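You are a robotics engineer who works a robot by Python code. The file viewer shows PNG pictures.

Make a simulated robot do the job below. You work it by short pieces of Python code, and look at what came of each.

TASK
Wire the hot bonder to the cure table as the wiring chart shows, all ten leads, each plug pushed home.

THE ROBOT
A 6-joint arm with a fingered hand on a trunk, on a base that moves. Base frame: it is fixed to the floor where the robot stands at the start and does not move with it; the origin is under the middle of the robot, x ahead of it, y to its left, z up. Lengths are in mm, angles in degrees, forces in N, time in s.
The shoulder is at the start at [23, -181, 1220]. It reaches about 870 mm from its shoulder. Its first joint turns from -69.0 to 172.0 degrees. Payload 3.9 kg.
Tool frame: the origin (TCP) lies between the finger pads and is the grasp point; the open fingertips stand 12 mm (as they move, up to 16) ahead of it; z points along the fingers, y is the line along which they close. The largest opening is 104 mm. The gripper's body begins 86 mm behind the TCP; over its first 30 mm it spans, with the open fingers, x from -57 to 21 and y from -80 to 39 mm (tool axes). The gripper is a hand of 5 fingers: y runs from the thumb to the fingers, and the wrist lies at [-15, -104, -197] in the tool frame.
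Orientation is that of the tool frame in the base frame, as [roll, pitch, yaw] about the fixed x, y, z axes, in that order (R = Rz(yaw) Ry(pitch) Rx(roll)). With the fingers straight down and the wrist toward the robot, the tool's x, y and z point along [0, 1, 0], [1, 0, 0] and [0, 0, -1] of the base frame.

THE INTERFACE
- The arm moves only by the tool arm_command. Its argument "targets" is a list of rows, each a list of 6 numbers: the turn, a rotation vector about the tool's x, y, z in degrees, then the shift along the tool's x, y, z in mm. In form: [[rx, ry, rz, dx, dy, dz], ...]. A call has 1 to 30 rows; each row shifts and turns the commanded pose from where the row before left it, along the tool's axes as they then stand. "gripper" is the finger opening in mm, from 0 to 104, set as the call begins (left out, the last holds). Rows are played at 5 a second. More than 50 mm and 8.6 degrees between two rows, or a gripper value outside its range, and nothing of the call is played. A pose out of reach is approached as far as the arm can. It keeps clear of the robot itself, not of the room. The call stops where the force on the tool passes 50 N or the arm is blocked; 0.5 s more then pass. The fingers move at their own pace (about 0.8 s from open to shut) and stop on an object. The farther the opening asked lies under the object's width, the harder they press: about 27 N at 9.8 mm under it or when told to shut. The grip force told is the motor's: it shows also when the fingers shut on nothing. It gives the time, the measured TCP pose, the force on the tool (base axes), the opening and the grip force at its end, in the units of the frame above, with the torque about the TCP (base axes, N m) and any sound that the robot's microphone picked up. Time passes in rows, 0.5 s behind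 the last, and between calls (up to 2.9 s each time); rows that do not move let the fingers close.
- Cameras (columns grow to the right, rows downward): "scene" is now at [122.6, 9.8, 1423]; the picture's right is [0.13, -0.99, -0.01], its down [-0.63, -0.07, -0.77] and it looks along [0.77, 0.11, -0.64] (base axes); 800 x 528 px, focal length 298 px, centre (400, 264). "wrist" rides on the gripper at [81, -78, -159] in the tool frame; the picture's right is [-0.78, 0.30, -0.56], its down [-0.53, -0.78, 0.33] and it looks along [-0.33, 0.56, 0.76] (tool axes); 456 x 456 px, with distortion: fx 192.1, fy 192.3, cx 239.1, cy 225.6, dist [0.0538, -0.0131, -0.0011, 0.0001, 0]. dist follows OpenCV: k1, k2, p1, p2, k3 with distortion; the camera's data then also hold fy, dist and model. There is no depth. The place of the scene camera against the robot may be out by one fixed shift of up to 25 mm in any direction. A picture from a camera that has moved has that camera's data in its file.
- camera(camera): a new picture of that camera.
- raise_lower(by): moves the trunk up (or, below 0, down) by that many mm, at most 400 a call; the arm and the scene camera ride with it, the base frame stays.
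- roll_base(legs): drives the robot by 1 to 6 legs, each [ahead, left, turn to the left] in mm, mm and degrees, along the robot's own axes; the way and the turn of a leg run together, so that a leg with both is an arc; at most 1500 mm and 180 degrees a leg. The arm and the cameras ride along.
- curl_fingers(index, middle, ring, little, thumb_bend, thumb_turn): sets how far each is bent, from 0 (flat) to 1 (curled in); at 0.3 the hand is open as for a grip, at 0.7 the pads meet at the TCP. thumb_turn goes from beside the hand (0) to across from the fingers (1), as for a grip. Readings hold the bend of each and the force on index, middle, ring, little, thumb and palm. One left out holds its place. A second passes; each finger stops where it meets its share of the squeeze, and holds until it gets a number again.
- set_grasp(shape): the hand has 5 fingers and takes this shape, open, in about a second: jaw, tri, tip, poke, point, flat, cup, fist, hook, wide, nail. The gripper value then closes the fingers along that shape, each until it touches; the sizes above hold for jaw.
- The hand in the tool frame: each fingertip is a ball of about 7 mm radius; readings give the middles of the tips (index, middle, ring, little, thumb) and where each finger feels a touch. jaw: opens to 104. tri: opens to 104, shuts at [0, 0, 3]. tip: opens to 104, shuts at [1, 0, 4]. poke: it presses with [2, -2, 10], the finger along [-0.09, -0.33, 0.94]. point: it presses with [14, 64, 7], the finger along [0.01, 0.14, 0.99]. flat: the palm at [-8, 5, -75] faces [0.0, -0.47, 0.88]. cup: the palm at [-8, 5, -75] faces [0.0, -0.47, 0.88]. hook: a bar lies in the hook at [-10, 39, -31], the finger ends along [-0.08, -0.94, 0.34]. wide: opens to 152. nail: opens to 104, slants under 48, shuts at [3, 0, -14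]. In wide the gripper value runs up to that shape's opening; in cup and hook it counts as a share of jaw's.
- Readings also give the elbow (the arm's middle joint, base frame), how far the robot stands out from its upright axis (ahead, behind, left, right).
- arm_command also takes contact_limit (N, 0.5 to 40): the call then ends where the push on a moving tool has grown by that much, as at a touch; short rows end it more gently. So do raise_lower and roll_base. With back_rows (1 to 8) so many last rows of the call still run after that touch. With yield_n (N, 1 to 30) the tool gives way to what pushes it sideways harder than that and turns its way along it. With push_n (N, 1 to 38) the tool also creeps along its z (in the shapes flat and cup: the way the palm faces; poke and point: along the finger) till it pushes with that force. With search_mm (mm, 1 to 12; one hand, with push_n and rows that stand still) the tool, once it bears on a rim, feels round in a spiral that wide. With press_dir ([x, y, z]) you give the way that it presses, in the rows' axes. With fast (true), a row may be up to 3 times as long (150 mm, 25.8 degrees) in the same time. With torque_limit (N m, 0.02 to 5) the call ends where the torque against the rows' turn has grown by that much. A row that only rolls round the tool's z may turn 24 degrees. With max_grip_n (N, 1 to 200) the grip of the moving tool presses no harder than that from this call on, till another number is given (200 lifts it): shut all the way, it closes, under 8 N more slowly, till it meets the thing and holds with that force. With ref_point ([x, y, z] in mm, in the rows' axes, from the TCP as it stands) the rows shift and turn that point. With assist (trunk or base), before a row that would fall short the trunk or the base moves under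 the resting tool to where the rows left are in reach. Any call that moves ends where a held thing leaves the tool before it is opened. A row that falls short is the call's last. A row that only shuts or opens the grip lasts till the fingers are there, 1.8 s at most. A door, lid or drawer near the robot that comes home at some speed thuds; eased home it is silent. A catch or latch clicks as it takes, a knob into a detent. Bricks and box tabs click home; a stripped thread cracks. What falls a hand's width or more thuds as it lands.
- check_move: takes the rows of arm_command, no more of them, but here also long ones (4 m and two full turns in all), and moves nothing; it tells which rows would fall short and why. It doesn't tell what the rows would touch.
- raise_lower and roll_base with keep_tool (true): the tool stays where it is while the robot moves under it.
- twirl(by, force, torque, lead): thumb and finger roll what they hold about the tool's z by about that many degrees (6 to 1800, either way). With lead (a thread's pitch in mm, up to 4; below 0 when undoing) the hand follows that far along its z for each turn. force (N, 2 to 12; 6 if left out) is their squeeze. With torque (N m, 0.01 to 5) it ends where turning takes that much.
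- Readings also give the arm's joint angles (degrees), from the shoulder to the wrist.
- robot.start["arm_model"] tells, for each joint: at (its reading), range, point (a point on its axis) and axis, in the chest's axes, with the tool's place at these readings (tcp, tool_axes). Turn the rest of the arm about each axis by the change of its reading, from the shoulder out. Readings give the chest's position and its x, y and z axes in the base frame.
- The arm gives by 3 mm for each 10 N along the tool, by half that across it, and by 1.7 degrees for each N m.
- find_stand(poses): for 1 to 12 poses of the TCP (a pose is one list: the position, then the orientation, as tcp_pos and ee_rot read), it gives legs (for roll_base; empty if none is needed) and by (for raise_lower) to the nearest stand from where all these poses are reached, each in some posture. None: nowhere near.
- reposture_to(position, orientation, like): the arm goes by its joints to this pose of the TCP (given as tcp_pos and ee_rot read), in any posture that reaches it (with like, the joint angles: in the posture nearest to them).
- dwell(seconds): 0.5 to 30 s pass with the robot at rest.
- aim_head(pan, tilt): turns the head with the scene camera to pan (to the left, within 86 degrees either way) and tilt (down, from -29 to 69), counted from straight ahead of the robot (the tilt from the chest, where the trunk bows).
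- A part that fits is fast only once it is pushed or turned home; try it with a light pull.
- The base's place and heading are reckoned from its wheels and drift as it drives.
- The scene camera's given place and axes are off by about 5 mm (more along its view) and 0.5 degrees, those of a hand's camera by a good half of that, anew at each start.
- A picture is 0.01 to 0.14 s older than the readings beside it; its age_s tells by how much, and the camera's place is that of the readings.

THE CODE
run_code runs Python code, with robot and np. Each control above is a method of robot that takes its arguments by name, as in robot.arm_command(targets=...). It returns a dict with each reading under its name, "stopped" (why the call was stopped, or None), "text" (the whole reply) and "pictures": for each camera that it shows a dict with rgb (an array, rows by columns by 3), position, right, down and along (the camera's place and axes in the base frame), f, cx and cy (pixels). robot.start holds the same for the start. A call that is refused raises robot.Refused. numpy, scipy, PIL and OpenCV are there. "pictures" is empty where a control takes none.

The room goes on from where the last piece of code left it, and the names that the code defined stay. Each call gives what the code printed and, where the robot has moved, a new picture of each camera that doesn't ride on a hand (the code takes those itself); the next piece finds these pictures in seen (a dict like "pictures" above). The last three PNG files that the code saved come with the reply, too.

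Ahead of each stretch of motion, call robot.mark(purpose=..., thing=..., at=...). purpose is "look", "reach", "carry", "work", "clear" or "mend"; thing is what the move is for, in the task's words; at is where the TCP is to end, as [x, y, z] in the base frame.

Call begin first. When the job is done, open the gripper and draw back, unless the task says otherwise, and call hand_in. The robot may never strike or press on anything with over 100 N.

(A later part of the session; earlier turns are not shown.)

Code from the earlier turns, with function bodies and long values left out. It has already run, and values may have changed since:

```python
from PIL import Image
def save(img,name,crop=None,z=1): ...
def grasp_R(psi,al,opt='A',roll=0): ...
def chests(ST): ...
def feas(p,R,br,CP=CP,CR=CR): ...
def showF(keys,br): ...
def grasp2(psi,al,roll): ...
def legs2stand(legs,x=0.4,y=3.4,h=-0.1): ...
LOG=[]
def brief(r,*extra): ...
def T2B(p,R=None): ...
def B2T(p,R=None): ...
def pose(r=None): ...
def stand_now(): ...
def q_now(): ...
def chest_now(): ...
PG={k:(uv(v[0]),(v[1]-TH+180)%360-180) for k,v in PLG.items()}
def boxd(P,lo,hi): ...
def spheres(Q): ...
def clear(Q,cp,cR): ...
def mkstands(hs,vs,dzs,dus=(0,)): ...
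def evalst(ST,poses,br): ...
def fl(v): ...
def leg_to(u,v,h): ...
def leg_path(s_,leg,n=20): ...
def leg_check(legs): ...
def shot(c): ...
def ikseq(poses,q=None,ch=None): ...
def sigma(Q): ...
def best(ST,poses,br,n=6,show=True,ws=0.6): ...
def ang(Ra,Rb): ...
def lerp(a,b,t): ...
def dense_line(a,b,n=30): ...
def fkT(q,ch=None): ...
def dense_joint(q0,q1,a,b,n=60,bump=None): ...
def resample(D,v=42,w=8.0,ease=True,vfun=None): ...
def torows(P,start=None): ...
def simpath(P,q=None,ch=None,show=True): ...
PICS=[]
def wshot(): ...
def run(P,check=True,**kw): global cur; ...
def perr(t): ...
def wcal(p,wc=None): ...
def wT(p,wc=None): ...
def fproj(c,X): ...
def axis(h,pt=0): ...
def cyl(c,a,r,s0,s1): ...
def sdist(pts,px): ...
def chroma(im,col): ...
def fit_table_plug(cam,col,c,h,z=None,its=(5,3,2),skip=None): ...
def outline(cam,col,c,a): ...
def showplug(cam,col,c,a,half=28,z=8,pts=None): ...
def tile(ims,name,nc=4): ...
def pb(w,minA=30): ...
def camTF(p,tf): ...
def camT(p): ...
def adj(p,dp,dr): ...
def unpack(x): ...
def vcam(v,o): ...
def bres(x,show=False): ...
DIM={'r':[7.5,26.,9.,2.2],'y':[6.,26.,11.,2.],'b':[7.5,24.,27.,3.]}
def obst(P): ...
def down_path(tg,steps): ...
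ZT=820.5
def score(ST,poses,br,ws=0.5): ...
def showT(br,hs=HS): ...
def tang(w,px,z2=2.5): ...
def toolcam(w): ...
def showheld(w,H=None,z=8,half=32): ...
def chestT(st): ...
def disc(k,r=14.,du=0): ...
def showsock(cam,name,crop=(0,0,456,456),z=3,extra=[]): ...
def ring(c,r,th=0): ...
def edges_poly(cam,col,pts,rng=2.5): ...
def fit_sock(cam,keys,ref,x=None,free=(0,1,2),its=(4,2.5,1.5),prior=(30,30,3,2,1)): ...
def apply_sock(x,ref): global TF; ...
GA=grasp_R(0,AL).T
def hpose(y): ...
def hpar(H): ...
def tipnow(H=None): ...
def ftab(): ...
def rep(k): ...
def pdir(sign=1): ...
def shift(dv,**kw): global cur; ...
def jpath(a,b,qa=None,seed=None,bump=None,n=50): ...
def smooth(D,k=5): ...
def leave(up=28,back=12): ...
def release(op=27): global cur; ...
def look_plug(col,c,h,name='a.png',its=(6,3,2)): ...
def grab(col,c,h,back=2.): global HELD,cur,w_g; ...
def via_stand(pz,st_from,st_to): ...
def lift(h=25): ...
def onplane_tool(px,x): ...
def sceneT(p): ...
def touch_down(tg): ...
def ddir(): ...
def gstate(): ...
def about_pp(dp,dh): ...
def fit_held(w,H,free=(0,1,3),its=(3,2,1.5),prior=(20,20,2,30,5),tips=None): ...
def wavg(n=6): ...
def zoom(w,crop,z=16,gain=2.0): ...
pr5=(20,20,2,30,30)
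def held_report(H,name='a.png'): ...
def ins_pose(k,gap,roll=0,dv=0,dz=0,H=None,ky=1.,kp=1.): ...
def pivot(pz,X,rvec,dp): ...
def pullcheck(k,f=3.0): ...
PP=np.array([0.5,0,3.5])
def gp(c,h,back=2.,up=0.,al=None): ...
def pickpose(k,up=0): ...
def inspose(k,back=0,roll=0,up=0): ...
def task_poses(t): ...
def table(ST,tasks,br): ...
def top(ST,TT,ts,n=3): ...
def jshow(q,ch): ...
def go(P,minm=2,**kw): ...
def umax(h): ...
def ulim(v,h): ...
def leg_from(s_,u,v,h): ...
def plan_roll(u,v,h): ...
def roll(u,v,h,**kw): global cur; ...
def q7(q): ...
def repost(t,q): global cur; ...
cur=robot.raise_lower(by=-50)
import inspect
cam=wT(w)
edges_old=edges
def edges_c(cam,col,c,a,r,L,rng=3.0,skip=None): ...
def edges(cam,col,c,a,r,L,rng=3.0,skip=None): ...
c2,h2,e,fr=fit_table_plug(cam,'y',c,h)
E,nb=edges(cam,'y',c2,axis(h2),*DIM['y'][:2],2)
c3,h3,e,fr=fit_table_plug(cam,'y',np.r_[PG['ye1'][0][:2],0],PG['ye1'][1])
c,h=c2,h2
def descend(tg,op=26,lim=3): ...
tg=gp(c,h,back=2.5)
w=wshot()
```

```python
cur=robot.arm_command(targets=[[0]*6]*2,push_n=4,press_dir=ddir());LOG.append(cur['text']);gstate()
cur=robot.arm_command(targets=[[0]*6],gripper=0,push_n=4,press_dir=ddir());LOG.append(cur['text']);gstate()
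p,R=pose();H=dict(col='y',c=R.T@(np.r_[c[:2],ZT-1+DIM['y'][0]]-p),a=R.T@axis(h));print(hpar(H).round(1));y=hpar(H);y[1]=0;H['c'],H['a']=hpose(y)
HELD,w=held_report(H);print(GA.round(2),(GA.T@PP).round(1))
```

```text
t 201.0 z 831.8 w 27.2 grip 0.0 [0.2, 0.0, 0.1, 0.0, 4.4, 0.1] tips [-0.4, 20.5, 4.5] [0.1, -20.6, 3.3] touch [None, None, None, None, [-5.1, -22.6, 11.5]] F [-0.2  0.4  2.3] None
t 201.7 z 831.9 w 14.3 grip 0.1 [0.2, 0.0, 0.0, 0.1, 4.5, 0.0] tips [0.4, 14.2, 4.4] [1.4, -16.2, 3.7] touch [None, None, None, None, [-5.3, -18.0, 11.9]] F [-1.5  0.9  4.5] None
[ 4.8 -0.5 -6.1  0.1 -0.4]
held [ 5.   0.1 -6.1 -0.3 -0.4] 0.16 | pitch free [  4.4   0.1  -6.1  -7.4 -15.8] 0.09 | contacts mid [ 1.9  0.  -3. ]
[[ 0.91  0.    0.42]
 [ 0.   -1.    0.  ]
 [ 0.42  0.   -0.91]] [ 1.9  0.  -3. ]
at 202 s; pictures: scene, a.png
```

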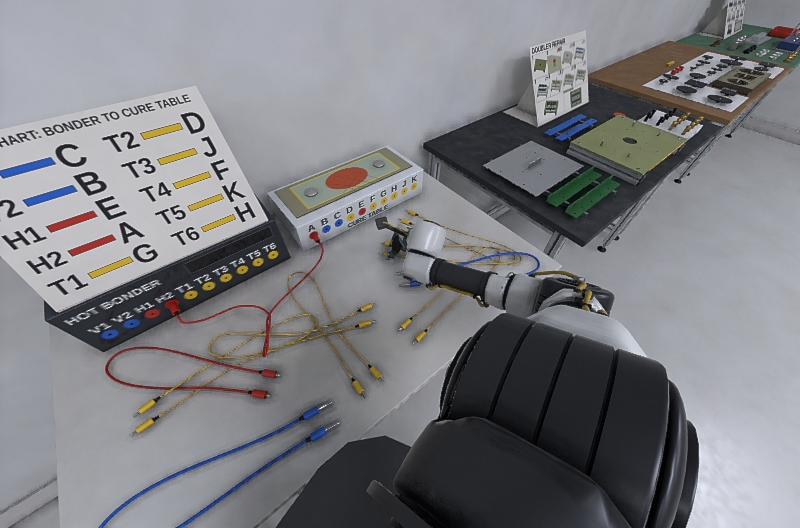

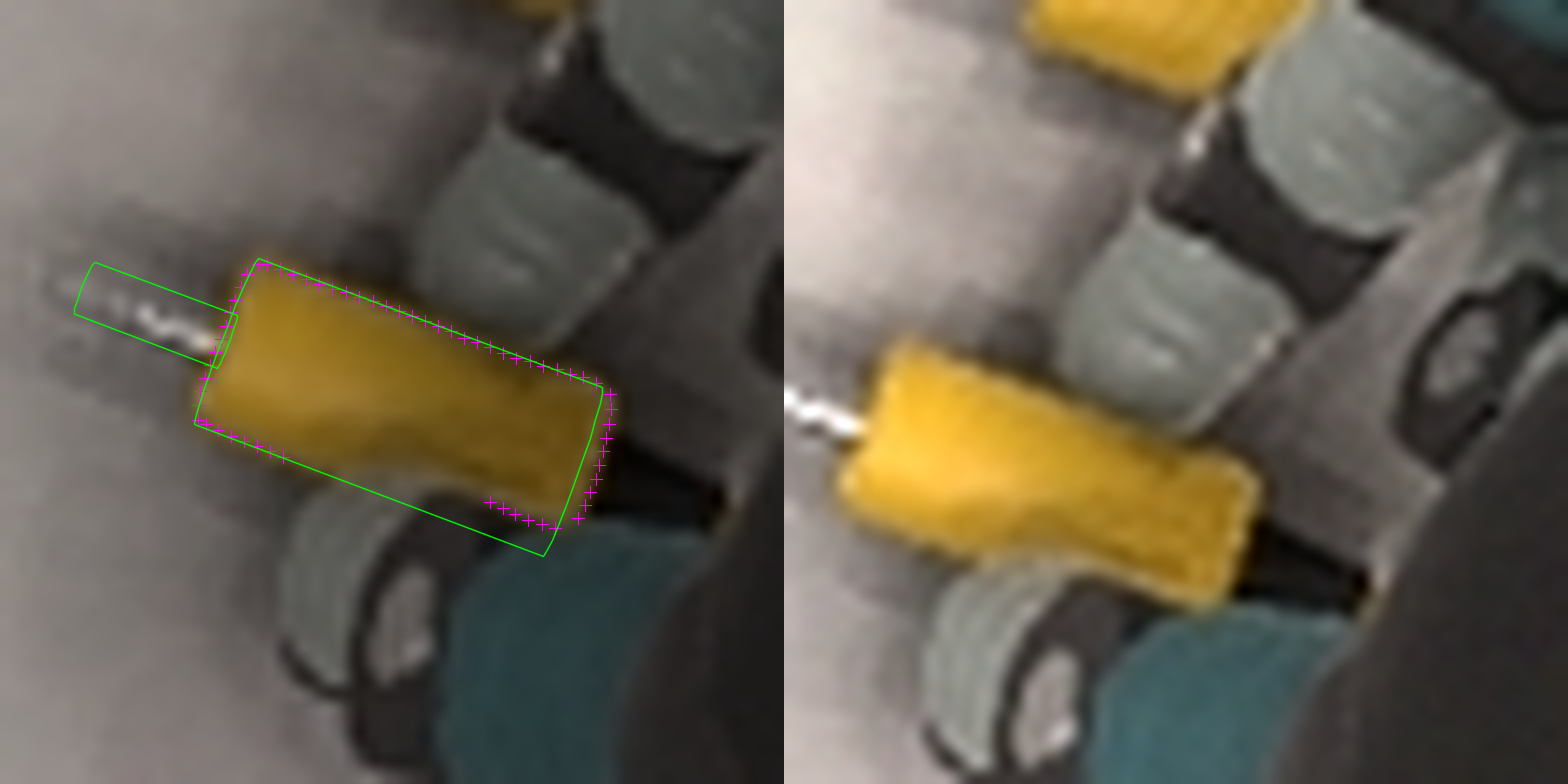

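```python
r=robot.camera(camera='wrist');print(r['text'])
```

```text
taken
at 202 s; pictures: none, as the robot has not moved
```

```python
cur=robot.dwell(seconds=0.5);gstate();print(cur['bend'])
HELD,w=held_report(HELD)
```

```text
t 202.4 z 831.6 w 8.1 grip 26.8 [21.9, 0.0, 0.0, 0.1, 21.7, 0.1] tips [2.0, 8.5, 2.5] [1.0, -11.2, 4.0] touch [[1.0, 5.0, 4.3], None, None, None, [-0.6, -7.1, 5.7]] F [-0.6  0.6  3.6] None
[0.7, 0.94, 0.97, 0.98, 0.67, 1.0]
held [ 4.8  0.9 -6.1 -2.7 -0.4] 0.18 | pitch free [  4.1   0.7  -6.1  -8.3 -15.7] 0.12 | contacts mid [ 2.3  1.  -4.4]
at 202 s; pictures: scene, a.png
```

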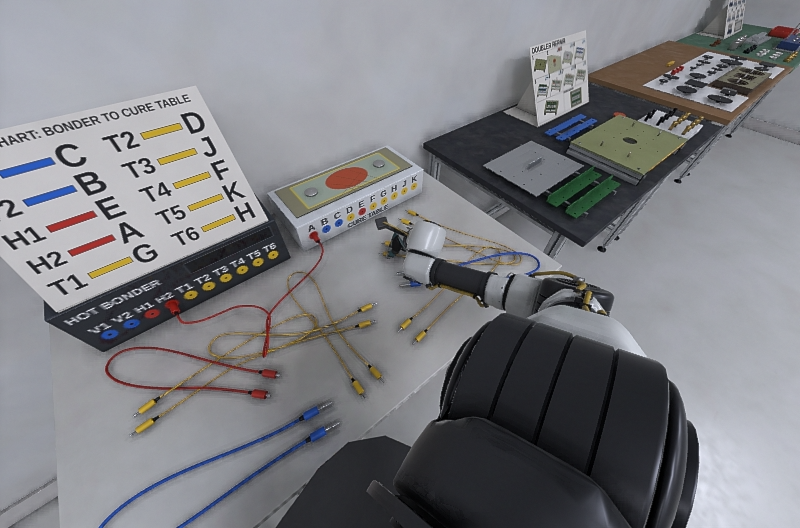

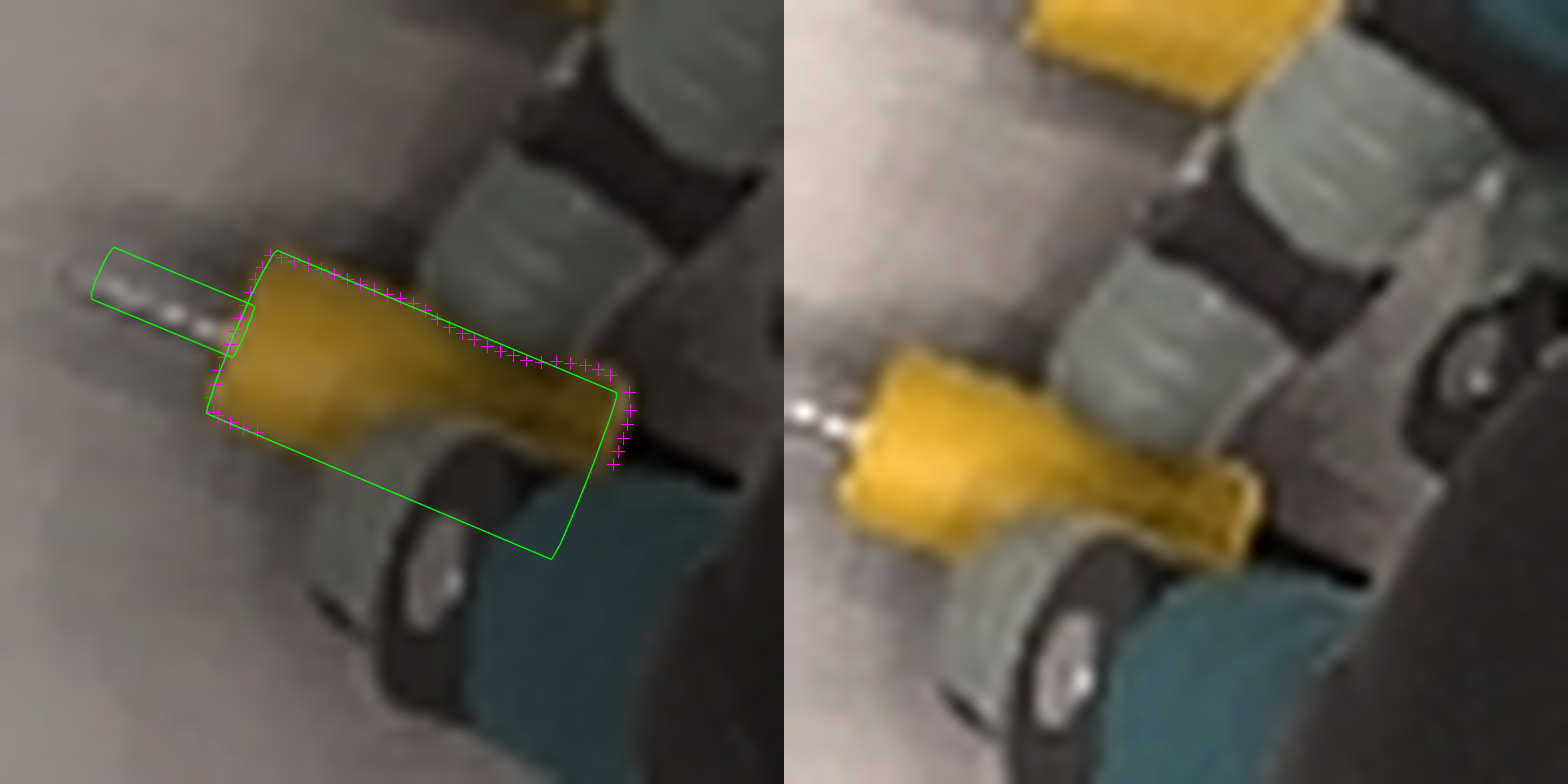

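```python
robot.mark(purpose='carry',thing='yellow lead plug to T5',at=fl(T2B(inspose('T5',40)[0])))
shift([[0,0,4],[0,0,8],[0,0,8],[0,0,6]]);gstate()
HELD,w=held_report(HELD)
```

```text
t 203.7 z 856.5 w 7.1 grip 11.7 [10.1, 0.1, 0.0, 0.0, 9.4, 0.1] tips [1.4, 8.5, 2.8] [0.1, -11.3, 2.8] touch [[0.4, 5.3, 5.7], None, None, None, [-1.1, -5.7, 5.2]] F [ 0.5 -0.5  0. ] None
held [ 4.1  1.3 -6.1  2.9 -0.4] 0.17 | pitch free [ 3.8  1.2 -6.1  2.1 -4.2] 0.09 | contacts mid [ 2.   0.2 -5.1]
at 204 s; pictures: scene, a.png
```

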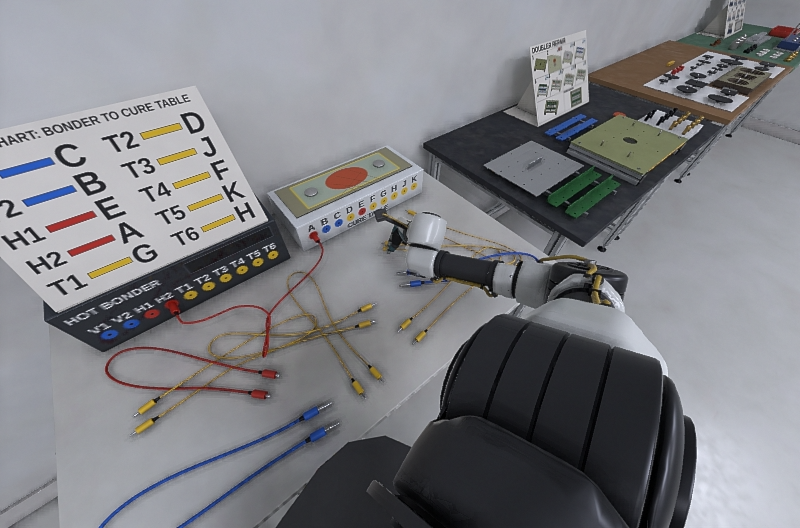

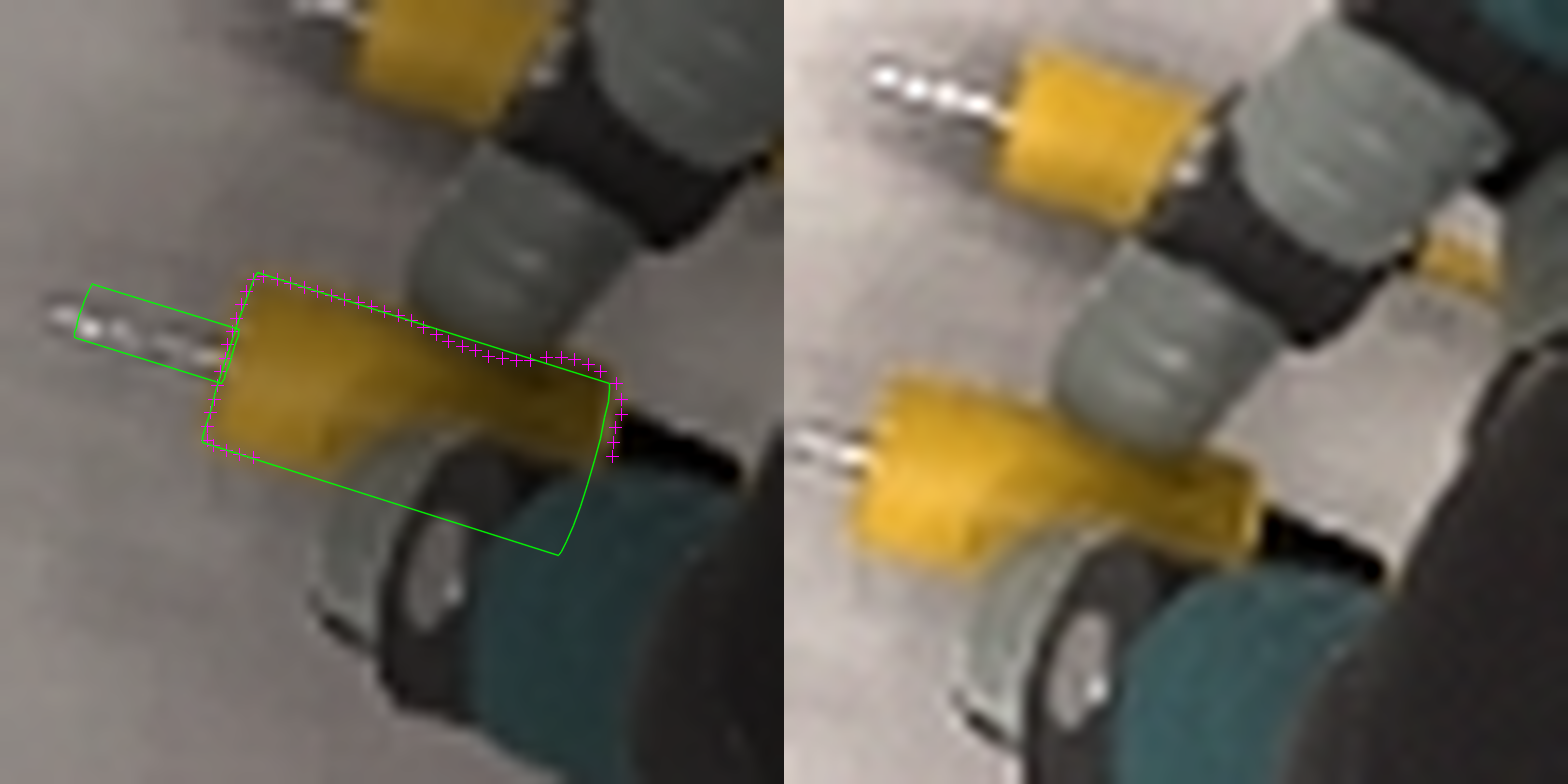

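```python
import re
for i,t in enumerate(LOG):
    if 'shape: nail' in t:
        d=dict(l.split(': ',1) for l in t.split('\n') if ': ' in l)
        print(i,d.get('t'),'z',d.get('tcp_pos'),'rot',d.get('ee_rot'),'w',d.get('width'),'g',d.get('gripper_force'),'F',d.get('wrist_force'),'bend',d.get('bend'));print('    ',d.get('fingertips'),d.get('touch'),d.get('finger forces'))
for i,p in enumerate(PICS): print(i,p['r']['t'],p['r']['width'],p['r']['fingertips'][0],end=' | ')
```

```text
15 87.4 z [589.8, 614.2, 897.7] rot [179.7, -25.4, -1.4] w 98.9 g 0.0 F [-0.3, 1.3, 0.9] bend [0.3, 0.93, 0.95, 0.96, 0.33, 0.97]
     [[0.5, 57.5, 3.6], [-9.4, -4.4, -47.3], [-25.1, -6.8, -54.9], [-37.1, -8.5, -62.9], [0.4, -59.0, 1.7]] None [0.0, 0.0, 0.1, 0.0, 0.1, 0.0]
16 89.7 z [735.4, 447.6, 854.7] rot [-179.6, -24.6, 27.5] w 32.7 g 0.1 F [1.0, -0.4, 0.0] bend [0.7, 0.93, 0.95, 0.96, 0.5, 1.0]
     [[2.0, 23.2, -13.9], [-9.4, -4.4, -47.3], [-25.1, -6.8, -54.9], [-36.0, -9.0, -61.8], [1.9, -24.0, -15.4]] None [0.0, 0.1, 0.1, 0.1, 0.1, 0.1]
17 93.5 z [758.1, 443.0, 813.2] rot [179.8, -25.2, 31.9] w 32.7 g 0.1 F [0.7, 0.3, 2.6] bend [0.7, 0.93, 0.95, 0.96, 0.5, 1.0]
     [[2.0, 23.2, -13.9], [-9.4, -4.4, -47.3], [-25.1, -6.8, -54.9], [-36.0, -9.0, -61.8], [1.9, -24.0, -15.4]] [-, [-9.3, 13.3, -23.5], -, -, [-1.7, -26.2, -8.6]] [0.0, 0.4, 0.0, 0.0, 1.3, 0.0]
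18 97.5 z [718.3, 435.6, 817.9] rot [179.8, -24.8, -3.7] w 14.4 g 3.8 F [-0.2, -0.1, -0.4] bend [0.73, 0.99, 1.0, 1.0, 0.5, 1.0]
     [[3.3, 13.3, -13.8], [-9.1, -3.2, -56.2], [-25.0, -5.5, -62.7], [-35.7, -6.1, -68.3], [2.0, -14.0, -15.7]] [[0.8, 9.9, -14.9], -, -, -, [4.7, -9.1, -14.4]] [2.3, 0.0, 0.0, 0.0, 2.4, 0.1]
19 106.9 z [658.5, 621.7, 852.0] rot [-180.0, -25.5, 3.3] w 10.5 g 11.7 F [0.5, 0.7, 0.2] bend [0.74, 1.0, 1.0, 1.0, 0.5, 1.0]
     [[2.8, 12.0, -13.2], [-8.3, -2.4, -59.4], [-25.0, -4.3, -66.1], [-37.6, -4.8, -70.8], [2.1, -13.7, -16.1]] [[3.1, 7.9, -15.1], -, -, -, [3.3, -7.0, -15.4]] [9.7, 0.0, 0.0, 0.1, 9.8, 0.0]
20 115.1 z [658.6, 622.7, 819.4] rot [179.7, -24.9, 3.6] w 10.4 g 12.4 F [0.1, -0.2, -1.0] bend [0.74, 1.0, 1.0, 1.0, 0.5, 1.0]
     [[2.8, 12.0, -13.2], [-8.3, -2.4, -59.4], [-25.0, -4.3, -66.1], [-37.6, -4.8, -70.8], [2.1, -13.7, -16.1]] [[3.6, 7.8, -14.7], -, -, -, [3.3, -6.7, -14.5]] [9.6, 0.1, 0.1, 0.1, 9.7, 0.0]
21 117.7 z [657.8, 621.9, 813.2] rot [179.8, -24.9, 3.6] w 12.3 g 2.8 F [0.4, -0.1, 1.3] bend [0.74, 0.97, 0.99, 1.0, 0.5, 1.0]
     [[3.6, 13.3, -13.5], [-9.2, -3.2, -54.4], [-25.2, -5.7, -61.5], [-35.7, -7.2, -67.8], [1.7, -13.8, -14.8]] [[2.4, 7.4, -14.6], -, -, -, [3.1, -9.8, -13.0]] [3.0, 0.0, 0.0, 0.0, 3.2, 0.0]
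22 125.5 z [670.5, 624.1, 849.6] rot [-179.4, -24.7, 2.1] w 9.2 g 11.4 F [-0.3, -0.6, 0.1] bend [0.74, 1.0, 1.0, 1.0, 0.5, 1.0]
     [[3.8, 11.6, -12.7], [-7.4, -2.1, -58.2], [-26.0, -3.5, -66.0], [-37.3, -5.9, -70.6], [0.9, -12.0, -16.5]] [[3.4, 7.4, -14.0], -, -, -, [1.9, -7.3, -14.9]] [11.6, 0.0, 0.1, 0.0, 11.5, 0.0]
23 128.3 z [697.8, 634.0, 845.9] rot [-169.7, -23.0, -0.7] w 9.2 g 12.6 F [-0.3, 0.0, -0.5] bend [0.74, 1.0, 1.0, 1.0, 0.5, 1.0]
     [[3.8, 11.6, -12.7], [-7.4, -2.1, -58.2], [-26.0, -3.5, -66.0], [-37.3, -5.9, -70.6], [0.9, -12.0, -16.5]] [[2.9, 7.8, -14.1], -, -, -, [2.2, -6.4, -15.3]] [11.9, 0.0, 0.0, 0.1, 11.4, 0.0]
24 135.8 z [706.4, 637.5, 847.4] rot [-169.2, -22.4, -1.9] w 9.7 g 26.6 F [-2.5, -2.8, -1.1] bend [0.74, 1.0, 1.0, 1.0, 0.5, 1.0]
     [[3.6, 11.2, -13.8], [-7.4, -2.1, -58.2], [-25.2, -4.2, -64.6], [-36.7, -4.5, -69.7], [-0.3, -11.0, -15.9]] [[2.9, 8.2, -15.0], -, -, -, [0.9, -7.2, -15.9]] [25.1, 0.0, 0.0, 0.0, 24.5, 0.0]
25 152.6 z [711.5, 635.8, 848.2] rot [-168.1, -30.6, -3.3] w 8.1 g 26.9 F [-1.5, -1.8, -3.9] bend [0.74, 1.0, 1.0, 1.0, 0.5, 1.0]
     [[3.7, 11.1, -13.4], [-7.4, -2.1, -58.2], [-25.0, -4.5, -66.0], [-37.1, -4.2, -71.2], [-0.8, -11.3, -17.0]] [[3.4, 7.6, -13.8], -, -, -, [1.1, -6.8, -14.0]] [24.9, 0.0, 0.0, 0.0, 26.4, 0.0]
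26 155.2 z [711.2, 637.1, 848.0] rot [-168.1, -30.4, -3.6] w 8.6 g 27.1 F [-6.5, -2.4, -1.4] bend [0.74, 1.0, 1.0, 1.0, 0.5, 1.0]
     [[3.7, 11.1, -13.4], [-7.4, -2.1, -58.2], [-25.0, -4.5, -66.0], [-37.2, -4.6, -70.5], [-2.1, -11.6, -15.6]] [[2.9, 8.1, -14.1], -, -, -, [-0.4, -5.9, -14.6]] [25.8, 0.0, 0.0, 0.0, 26.8, 0.0]
27 156.2 z [709.0, 637.2, 850.0] rot [-169.9, -25.5, -2.6] w 8.2 g 27.1 F [-1.3, -2.1, -3.7] bend [0.74, 1.0, 1.0, 1.0, 0.5, 1.0]
     [[3.7, 11.1, -13.4], [-7.4, -2.1, -58.2], [-25.0, -4.5, -66.0], [-37.2, -4.6, -70.5], [-1.0, -10.7, -16.3]] [[2.7, 7.8, -14.1], -, -, -, [1.6, -6.8, -14.1]] [26.2, 0.1, 0.1, 0.0, 26.1, 0.0]
28 159.1 z [714.3, 637.9, 850.5] rot [-169.6, -25.3, -3.1] w 8.3 g 26.7 F [-5.8, -2.4, -0.5] bend [0.74, 1.0, 1.0, 1.0, 0.5, 1.0]
     [[3.7, 11.1, -13.4], [-7.4, -2.1, -58.2], [-25.0, -4.5, -66.0], [-37.2, -4.6, -70.5], [-1.0, -10.7, -16.3]] [[2.8, 7.8, -13.8], -, -, -, [-0.3, -6.0, -14.9]] [25.5, 0.1, 0.0, 0.1, 26.5, 0.0]
29 162.0 z [710.7, 638.1, 850.8] rot [-169.7, -25.2, -2.8] w 7.7 g 27.3 F [2.2, -0.1, -2.3] bend [0.74, 1.0, 1.0, 1.0, 0.5, 1.0]
     [[3.7, 11.1, -13.4], [-7.4, -2.1, -58.2], [-25.0, -4.5, -66.0], [-37.2, -4.6, -70.5], [-0.1, -12.0, -14.7]] [[2.9, 8.2, -14.2], -, -, -, [1.6, -6.6, -14.1]] [24.6, 0.0, 0.0, 0.0, 25.1, 0.0]
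30 165.6 z [525.2, 803.7, 917.8] rot [-163.8, -14.7, 9.0] w 26.5 g 0.1 F [0.8, -0.3, -0.5] bend [0.71, 0.93, 0.95, 0.96, 0.5, 1.0]
     [[1.4, 21.1, -13.9], [-6.9, -2.6, -47.2], [-25.2, -7.3, -56.0], [-35.9, -9.3, -62.6], [2.5, -20.7, -15.1]] None [0.0, 0.0, 0.0, 0.0, 0.0, 0.0]
0 16.1 104.1 [-0.2, 58.5, 2.2] | 1 20.5 43.5 [0.4, 29.0, 3.5] | 2 25.5 43.5 [0.4, 29.0, 3.5] | 3 26.3 29.8 [1.1, 16.2, 2.5] | 4 29.0 26.4 [-0.4, 20.3, 4.2] | 5 30.5 10.9 [0.9, 9.9, 3.5] | 6 32.2 10.8 [0.9, 9.9, 3.5] | 7 35.6 10.8 [0.9, 9.9, 3.5] | 8 39.7 9.6 [0.9, 9.9, 3.5] | 9 43.8 9.6 [0.8, 10.4, 4.2] | 10 47.2 9.6 [0.8, 10.4, 4.2] | 11 65.4 8.8 [1.4, 9.0, 2.8] | 12 67.4 9.3 [1.0, 9.6, 2.5] | 13 68.6 9.3 [1.0, 9.6, 2.5] | 14 73.4 29.4 [0.4, 20.6, 4.0] | 15 77.1 11.5 [0.9, 11.8, 4.8] | 16 80.5 11.7 [1.0, 11.5, 3.1] | 17 83.8 0.0 [2.2, 4.5, 4.1] | 18 84.7 91.7 [-0.4, 52.9, 4.1] | 19 89.7 32.7 [2.0, 23.2, -13.9] | 20 93.5 32.7 [2.0, 23.2, -13.9] | 21 94.6 21.5 [2.3, 19.1, -13.0] | 22 97.5 14.4 [3.3, 13.3, -13.8] | 23 102.4 11.2 [3.0, 12.7, -13.8] | 24 106.9 10.5 [2.8, 12.0, -13.2] | 25 117.7 12.3 [3.6, 13.3, -13.5] | 26 123.1 10.4 [6.5, 10.9, -14.2] | 27 125.5 9.2 [3.8, 11.6, -12.7] | 28 128.3 9.2 [3.8, 11.6, -12.7] | 29 135.8 9.7 [3.6, 11.2, -13.8] | 30 152.6 8.1 [3.7, 11.1, -13.4] | 31 155.2 8.6 [3.7, 11.1, -13.4] | 32 159.1 8.3 [3.7, 11.1, -13.4] | 33 163.3 26.9 [1.4, 21.1, -13.9] | 34 165.6 26.5 [1.4, 21.1, -13.9] | 35 171.4 95.4 [1.5, 58.6, 1.8] | 36 181.6 95.4 [1.5, 58.6, 1.8] | 37 189.8 95.4 [1.5, 58.6, 1.8] | 38 193.8 95.4 [1.5, 58.6, 1.8] | 39 193.8 95.4 [1.5, 58.6, 1.8] | 40 200.5 27.0 [-0.4, 20.5, 4.5] | 41 201.7 14.3 [0.4, 14.2, 4.4] | 42 202.4 8.1 [2.0, 8.5, 2.5] | 43 203.7 7.1 [1.4, 8.5, 2.8] |
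at 204 s; pictures: none, as the robot has not moved
```

```python
robot.mark(purpose='mend',thing='yellow lead plug (grip too shallow)',at=fl(T2B(tg[0])))
shift([[0,0,-8],[0,0,-8],[0,0,-4],[0,0,-2],[0,0,-1.5],[0,0,-1]],contact_limit=2);gstate()
cur=robot.arm_command(targets=[[0]*6],gripper=26);gstate()
PP_TIP=np.array([0.5,0,3.5]);PP_NAIL=np.array([2.5,0,-14.7])
def gpn(c,h,back=2.,up=0.,al=30):
    R=grasp_R(h,al);return (np.r_[np.array(c)[:2],ZT+7.0+up]-back*axis(h)-R@PP_NAIL,R)
t=gpn(c,h,up=40);a=pose();m=(a[0]+[0,0,12],a[1]);P=resample(smooth(dense_line(a,m,6)+dense_line(m,t,8)[1:]),v=12);go(P)
cur=robot.set_grasp(shape='nail');gstate()
c,h=look_plug('y',c,h)
```

```text
t 205.5 z 832.7 w 8.5 grip 11.4 [10.6, 0.1, 0.1, 0.1, 9.3, 0.1] tips [1.4, 8.5, 2.8] [0.2, -10.5, 1.8] touch [[1.1, 4.9, 4.2], None, None, None, [-0.4, -5.8, 5.5]] F [0.2 0.1 0.1] None
t 206.8 z 832.8 w 27.2 grip 0.0 [0.0, 0.0, 0.0, 0.0, 0.1, 0.0] tips [-0.1, 20.2, 4.0] [-0.9, -20.9, 3.4] touch None F [ 0.3 -0.   0. ] None
{'n': 4, 'err': np.float64(0.0), 'margin': [46.0, 75.0, 53.0, 147.0, 76.0, 75.0], 'clear': 69, 'sigma': 54, 'step': 3, 'zmin': 838, 'qend': [-20.0, 54.0, 91.0, 16.0, -34.0, 97.0]}
t 209.0 z 852.7 w 98.5 grip 0.1 [0.0, 0.0, 0.0, 0.0, 0.0, 0.1] tips [-0.2, 58.3, 1.7] [-0.2, -57.7, 1.7] touch None F [-0.1 -0.4  0.1] None
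plug [698.  -60.8 826.8] 47.6 res 0.11 frac 1.0
at 209 s; pictures: scene, a.png
```

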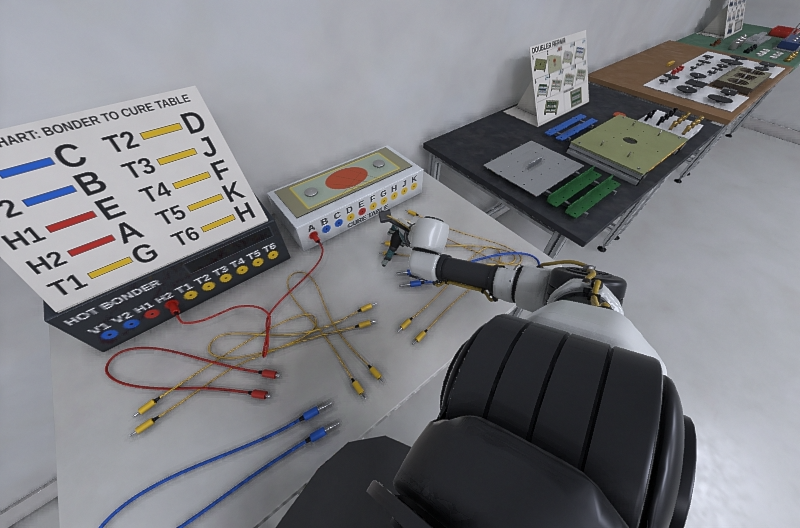

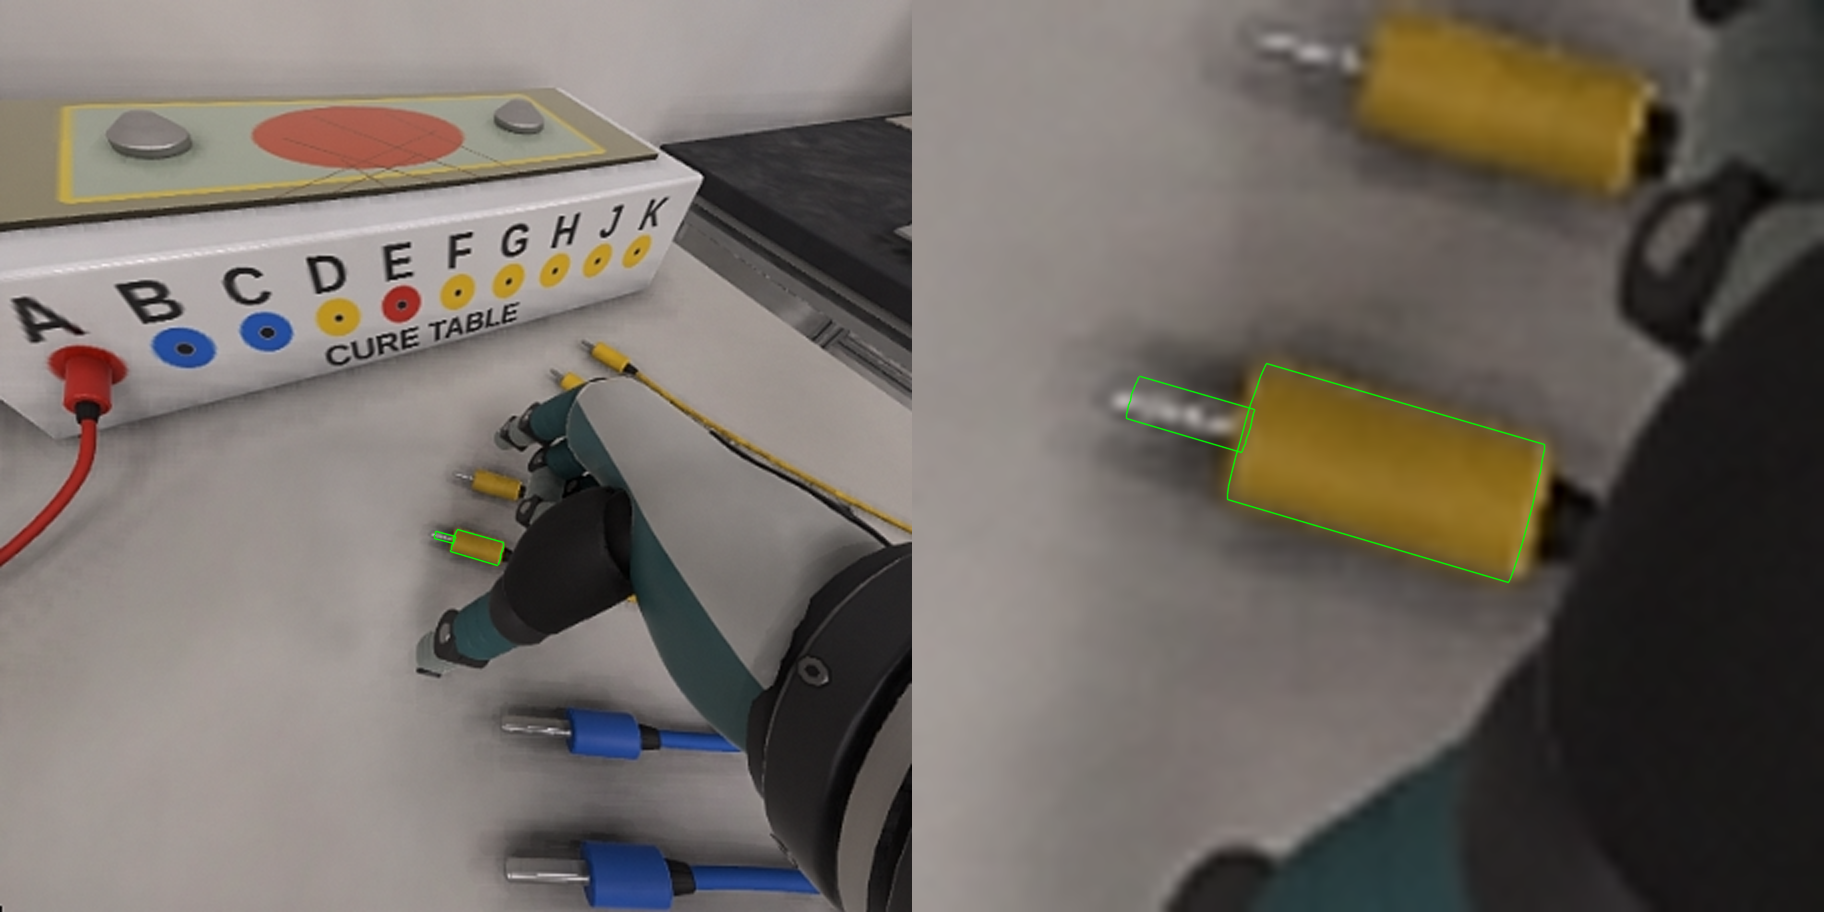

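```python
tg=gpn(c,h,back=1.5,al=30);robot.mark(purpose='reach',thing='yellow lead plug',at=fl(T2B(tg[0])))
descend(tg,op=23);gstate()
w=wshot();tile([showplug(wT(w),'y',c,axis(h),38,12)],'a.png',1)
```

```text
STOP stopped in row 11: the force on the tool changed by as much as was asked; the commanded pose now lies on the row's line, as far along as the tool got
down: err (array([-0.9,  1.5,  0.6]), array([ 0.1,  0.1, -0.1])) tips [[709.9, -74.0, 827.6], [681.4, -47.7, 828.6]] [[-2.9, 21.6, -7.4], [-12.7, 0.9, -24.2], None, None, [-1.8, -21.4, -7.0]]
t 212.0 z 814.1 w 23.4 grip 0.0 [0.4, 0.4, 0.1, 0.1, 0.6, 0.0] tips [1.6, 19.4, -14.7] [2.2, -19.4, -15.4] touch [[-2.9, 21.6, -7.4], [-12.7, 0.9, -24.2], None, None, [-1.8, -21.4, -7.0]] F [-1.2 -0.3  1.3] stopped in row 11: the force on the tool changed by as much as was asked; the commanded pose now lies on the row's line, as far along as the tool got
at 212 s; pictures: scene, a.png
```

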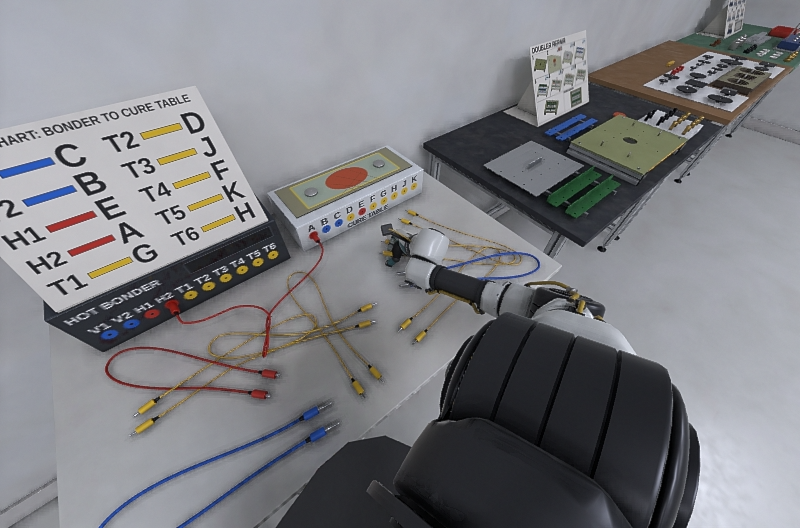

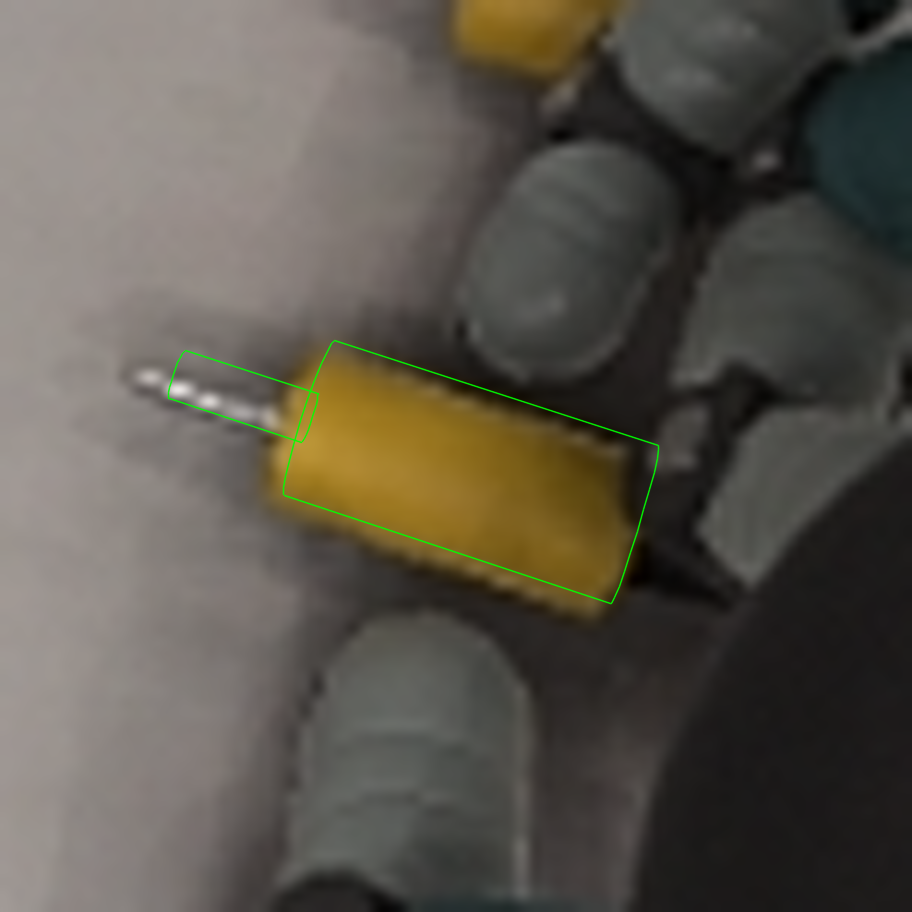

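```python
cur=robot.arm_command(targets=[[0]*6]*3,gripper=0,push_n=3,press_dir=ddir(),max_grip_n=5);LOG.append(cur['text']);gstate();print(cur['bend'],cur['fingertips'])
AL=30;GA=grasp_R(0,AL).T;PP=PP_NAIL
p,R=pose();H=dict(col='y',c=R.T@(np.r_[c[:2],ZT+DIM['y'][0]]-p),a=R.T@axis(h));print(hpar(H).round(1));y=hpar(H);y[1]=0;H['c'],H['a']=hpose(y)
def held_report(H,name='a.png'):
    w=wshot();mid=np.mean([cur['touch'][0],cur['touch'][4]],0) if cur.get('touch') and cur['touch'][0] and cur['touch'][4] else PP
    y=hpar(H);H=dict(H);H['c'],H['a']=hpose(y);H1,y1,e1,E1=fit_held(w,H,its=(4,2.5,1.5));H2,y2,e2,E2=fit_held(w,H1,free=(0,1,3,4),prior=pr5,its=(2,1.5))
    print('held',y1.round(1),round(e1,2),'| pitch free',y2.round(1),round(e2,2),'| contacts mid',(GA.T@mid).round(1))
    m=fproj(toolcam(w),H1['c'][None])[0].astype(int)
    Image.fromarray(np.hstack([showplug(toolcam(w),H['col'],H1['c'],H1['a'],32,12,E1),zoom(w,(m[0]-32,m[1]-32,m[0]+32,m[1]+32),12,1.6)])).save(name);return H1,w
HELD,w=held_report(H)
```

```text
t 213.6 z 813.2 w 9.2 grip 4.9 [5.3, 0.0, 0.0, 0.0, 5.0, 0.0] tips [3.5, 9.3, -14.0] [3.5, -12.2, -16.2] touch [[1.4, 7.3, -13.0], None, None, None, [2.1, -9.2, -14.4]] F [0.4 0.1 2.6] None
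[0.75, 0.96, 0.98, 0.99, 0.5, 1.0] [[3.5, 9.3, -14.0], [-9.5, -3.2, -51.6], [-25.2, -7.1, -59.9], [-35.4, -8.0, -65.9], [3.5, -12.2, -16.2]]
[-3.5 -2.8 13.6  0.  -0. ]
held [-3.8  1.5 13.6  4.1 -0. ] 0.15 | pitch free [-3.9  1.5 13.6  3.2 -1.6] 0.12 | contacts mid [-5.3  0.9 12.7]
at 214 s; pictures: scene, a.png
```

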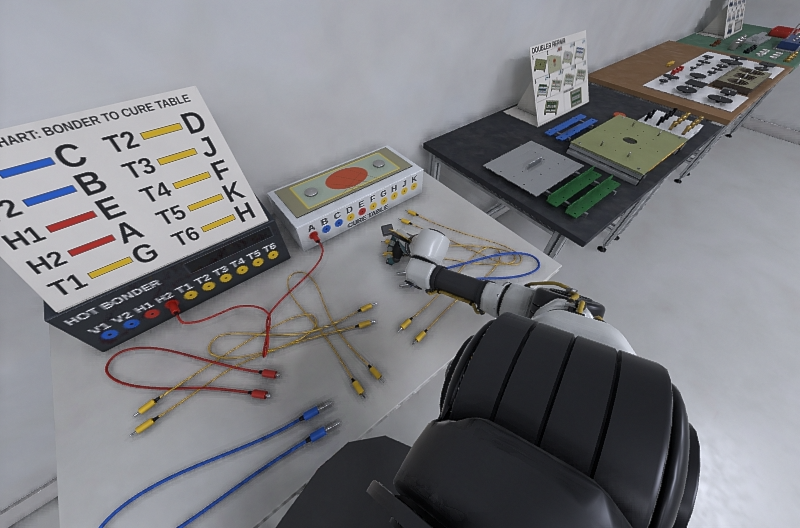

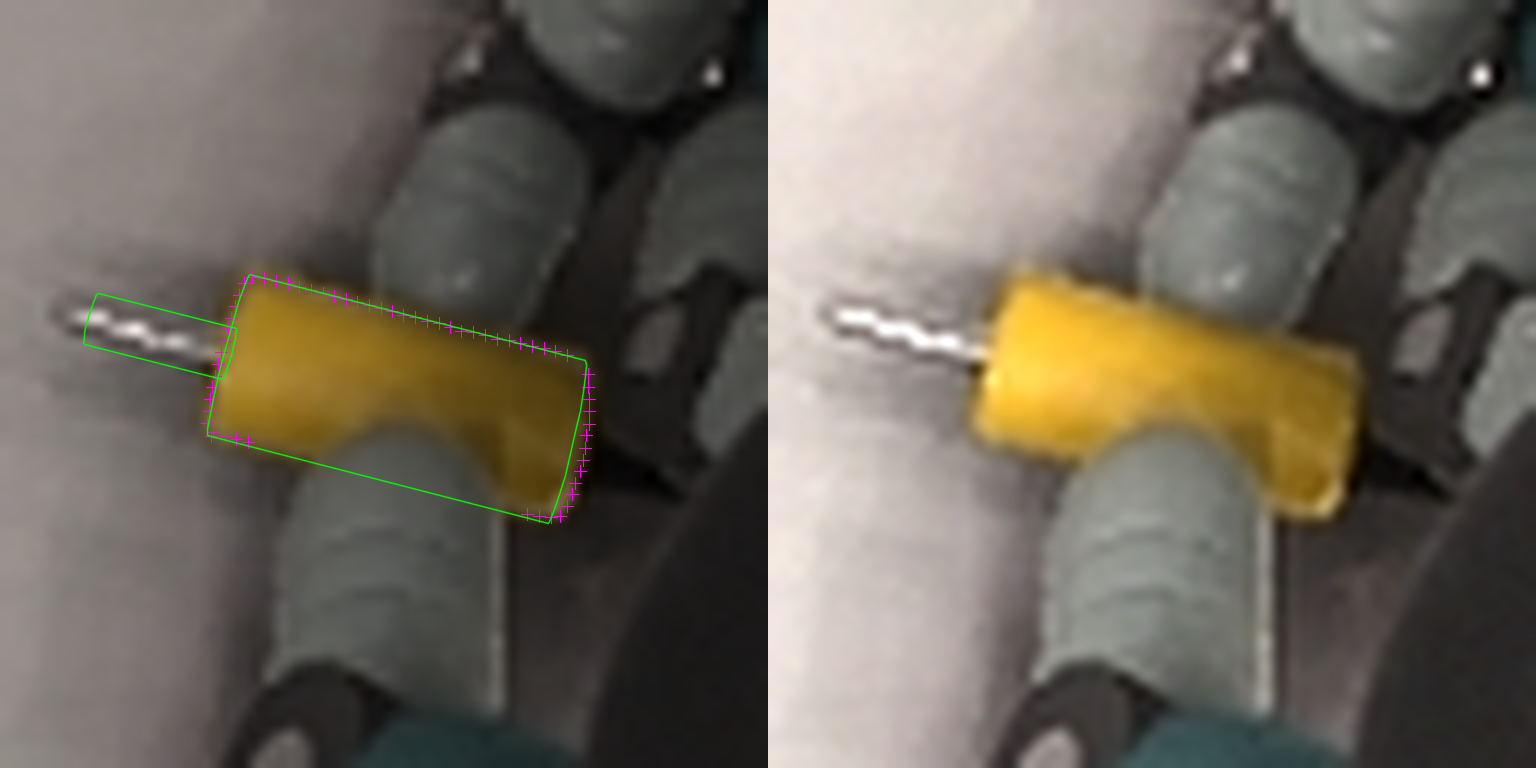

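```python
robot.mark(purpose='carry',thing='yellow lead plug to T5',at=fl(T2B(inspose('T5',40)[0])))
shift([[0,0,5],[0,0,8],[0,0,8],[0,0,8]],max_grip_n=14);LOG.append(cur['text']);gstate();print(cur['bend'])
HELD,w=held_report(HELD)
```

```text
t 214.9 z 844.1 w 7.0 grip 5.9 [6.0, 0.1, 0.0, 0.1, 6.1, 0.0] tips [4.7, 9.0, -13.2] [3.5, -12.2, -16.2] touch [[3.3, 5.1, -13.8], None, None, None, [2.4, -7.1, -14.2]] F [-0.4 -0.   0.3] None
[0.75, 1.0, 1.0, 1.0, 0.5, 1.0]
held [-3.8  2.1 13.6  3.2 -0. ] 0.16 | pitch free [ -4.1   2.2  13.6  -1.9 -10.3] 0.09 | contacts mid [-4.5  1.  13.5]
at 215 s; pictures: scene, a.png
```

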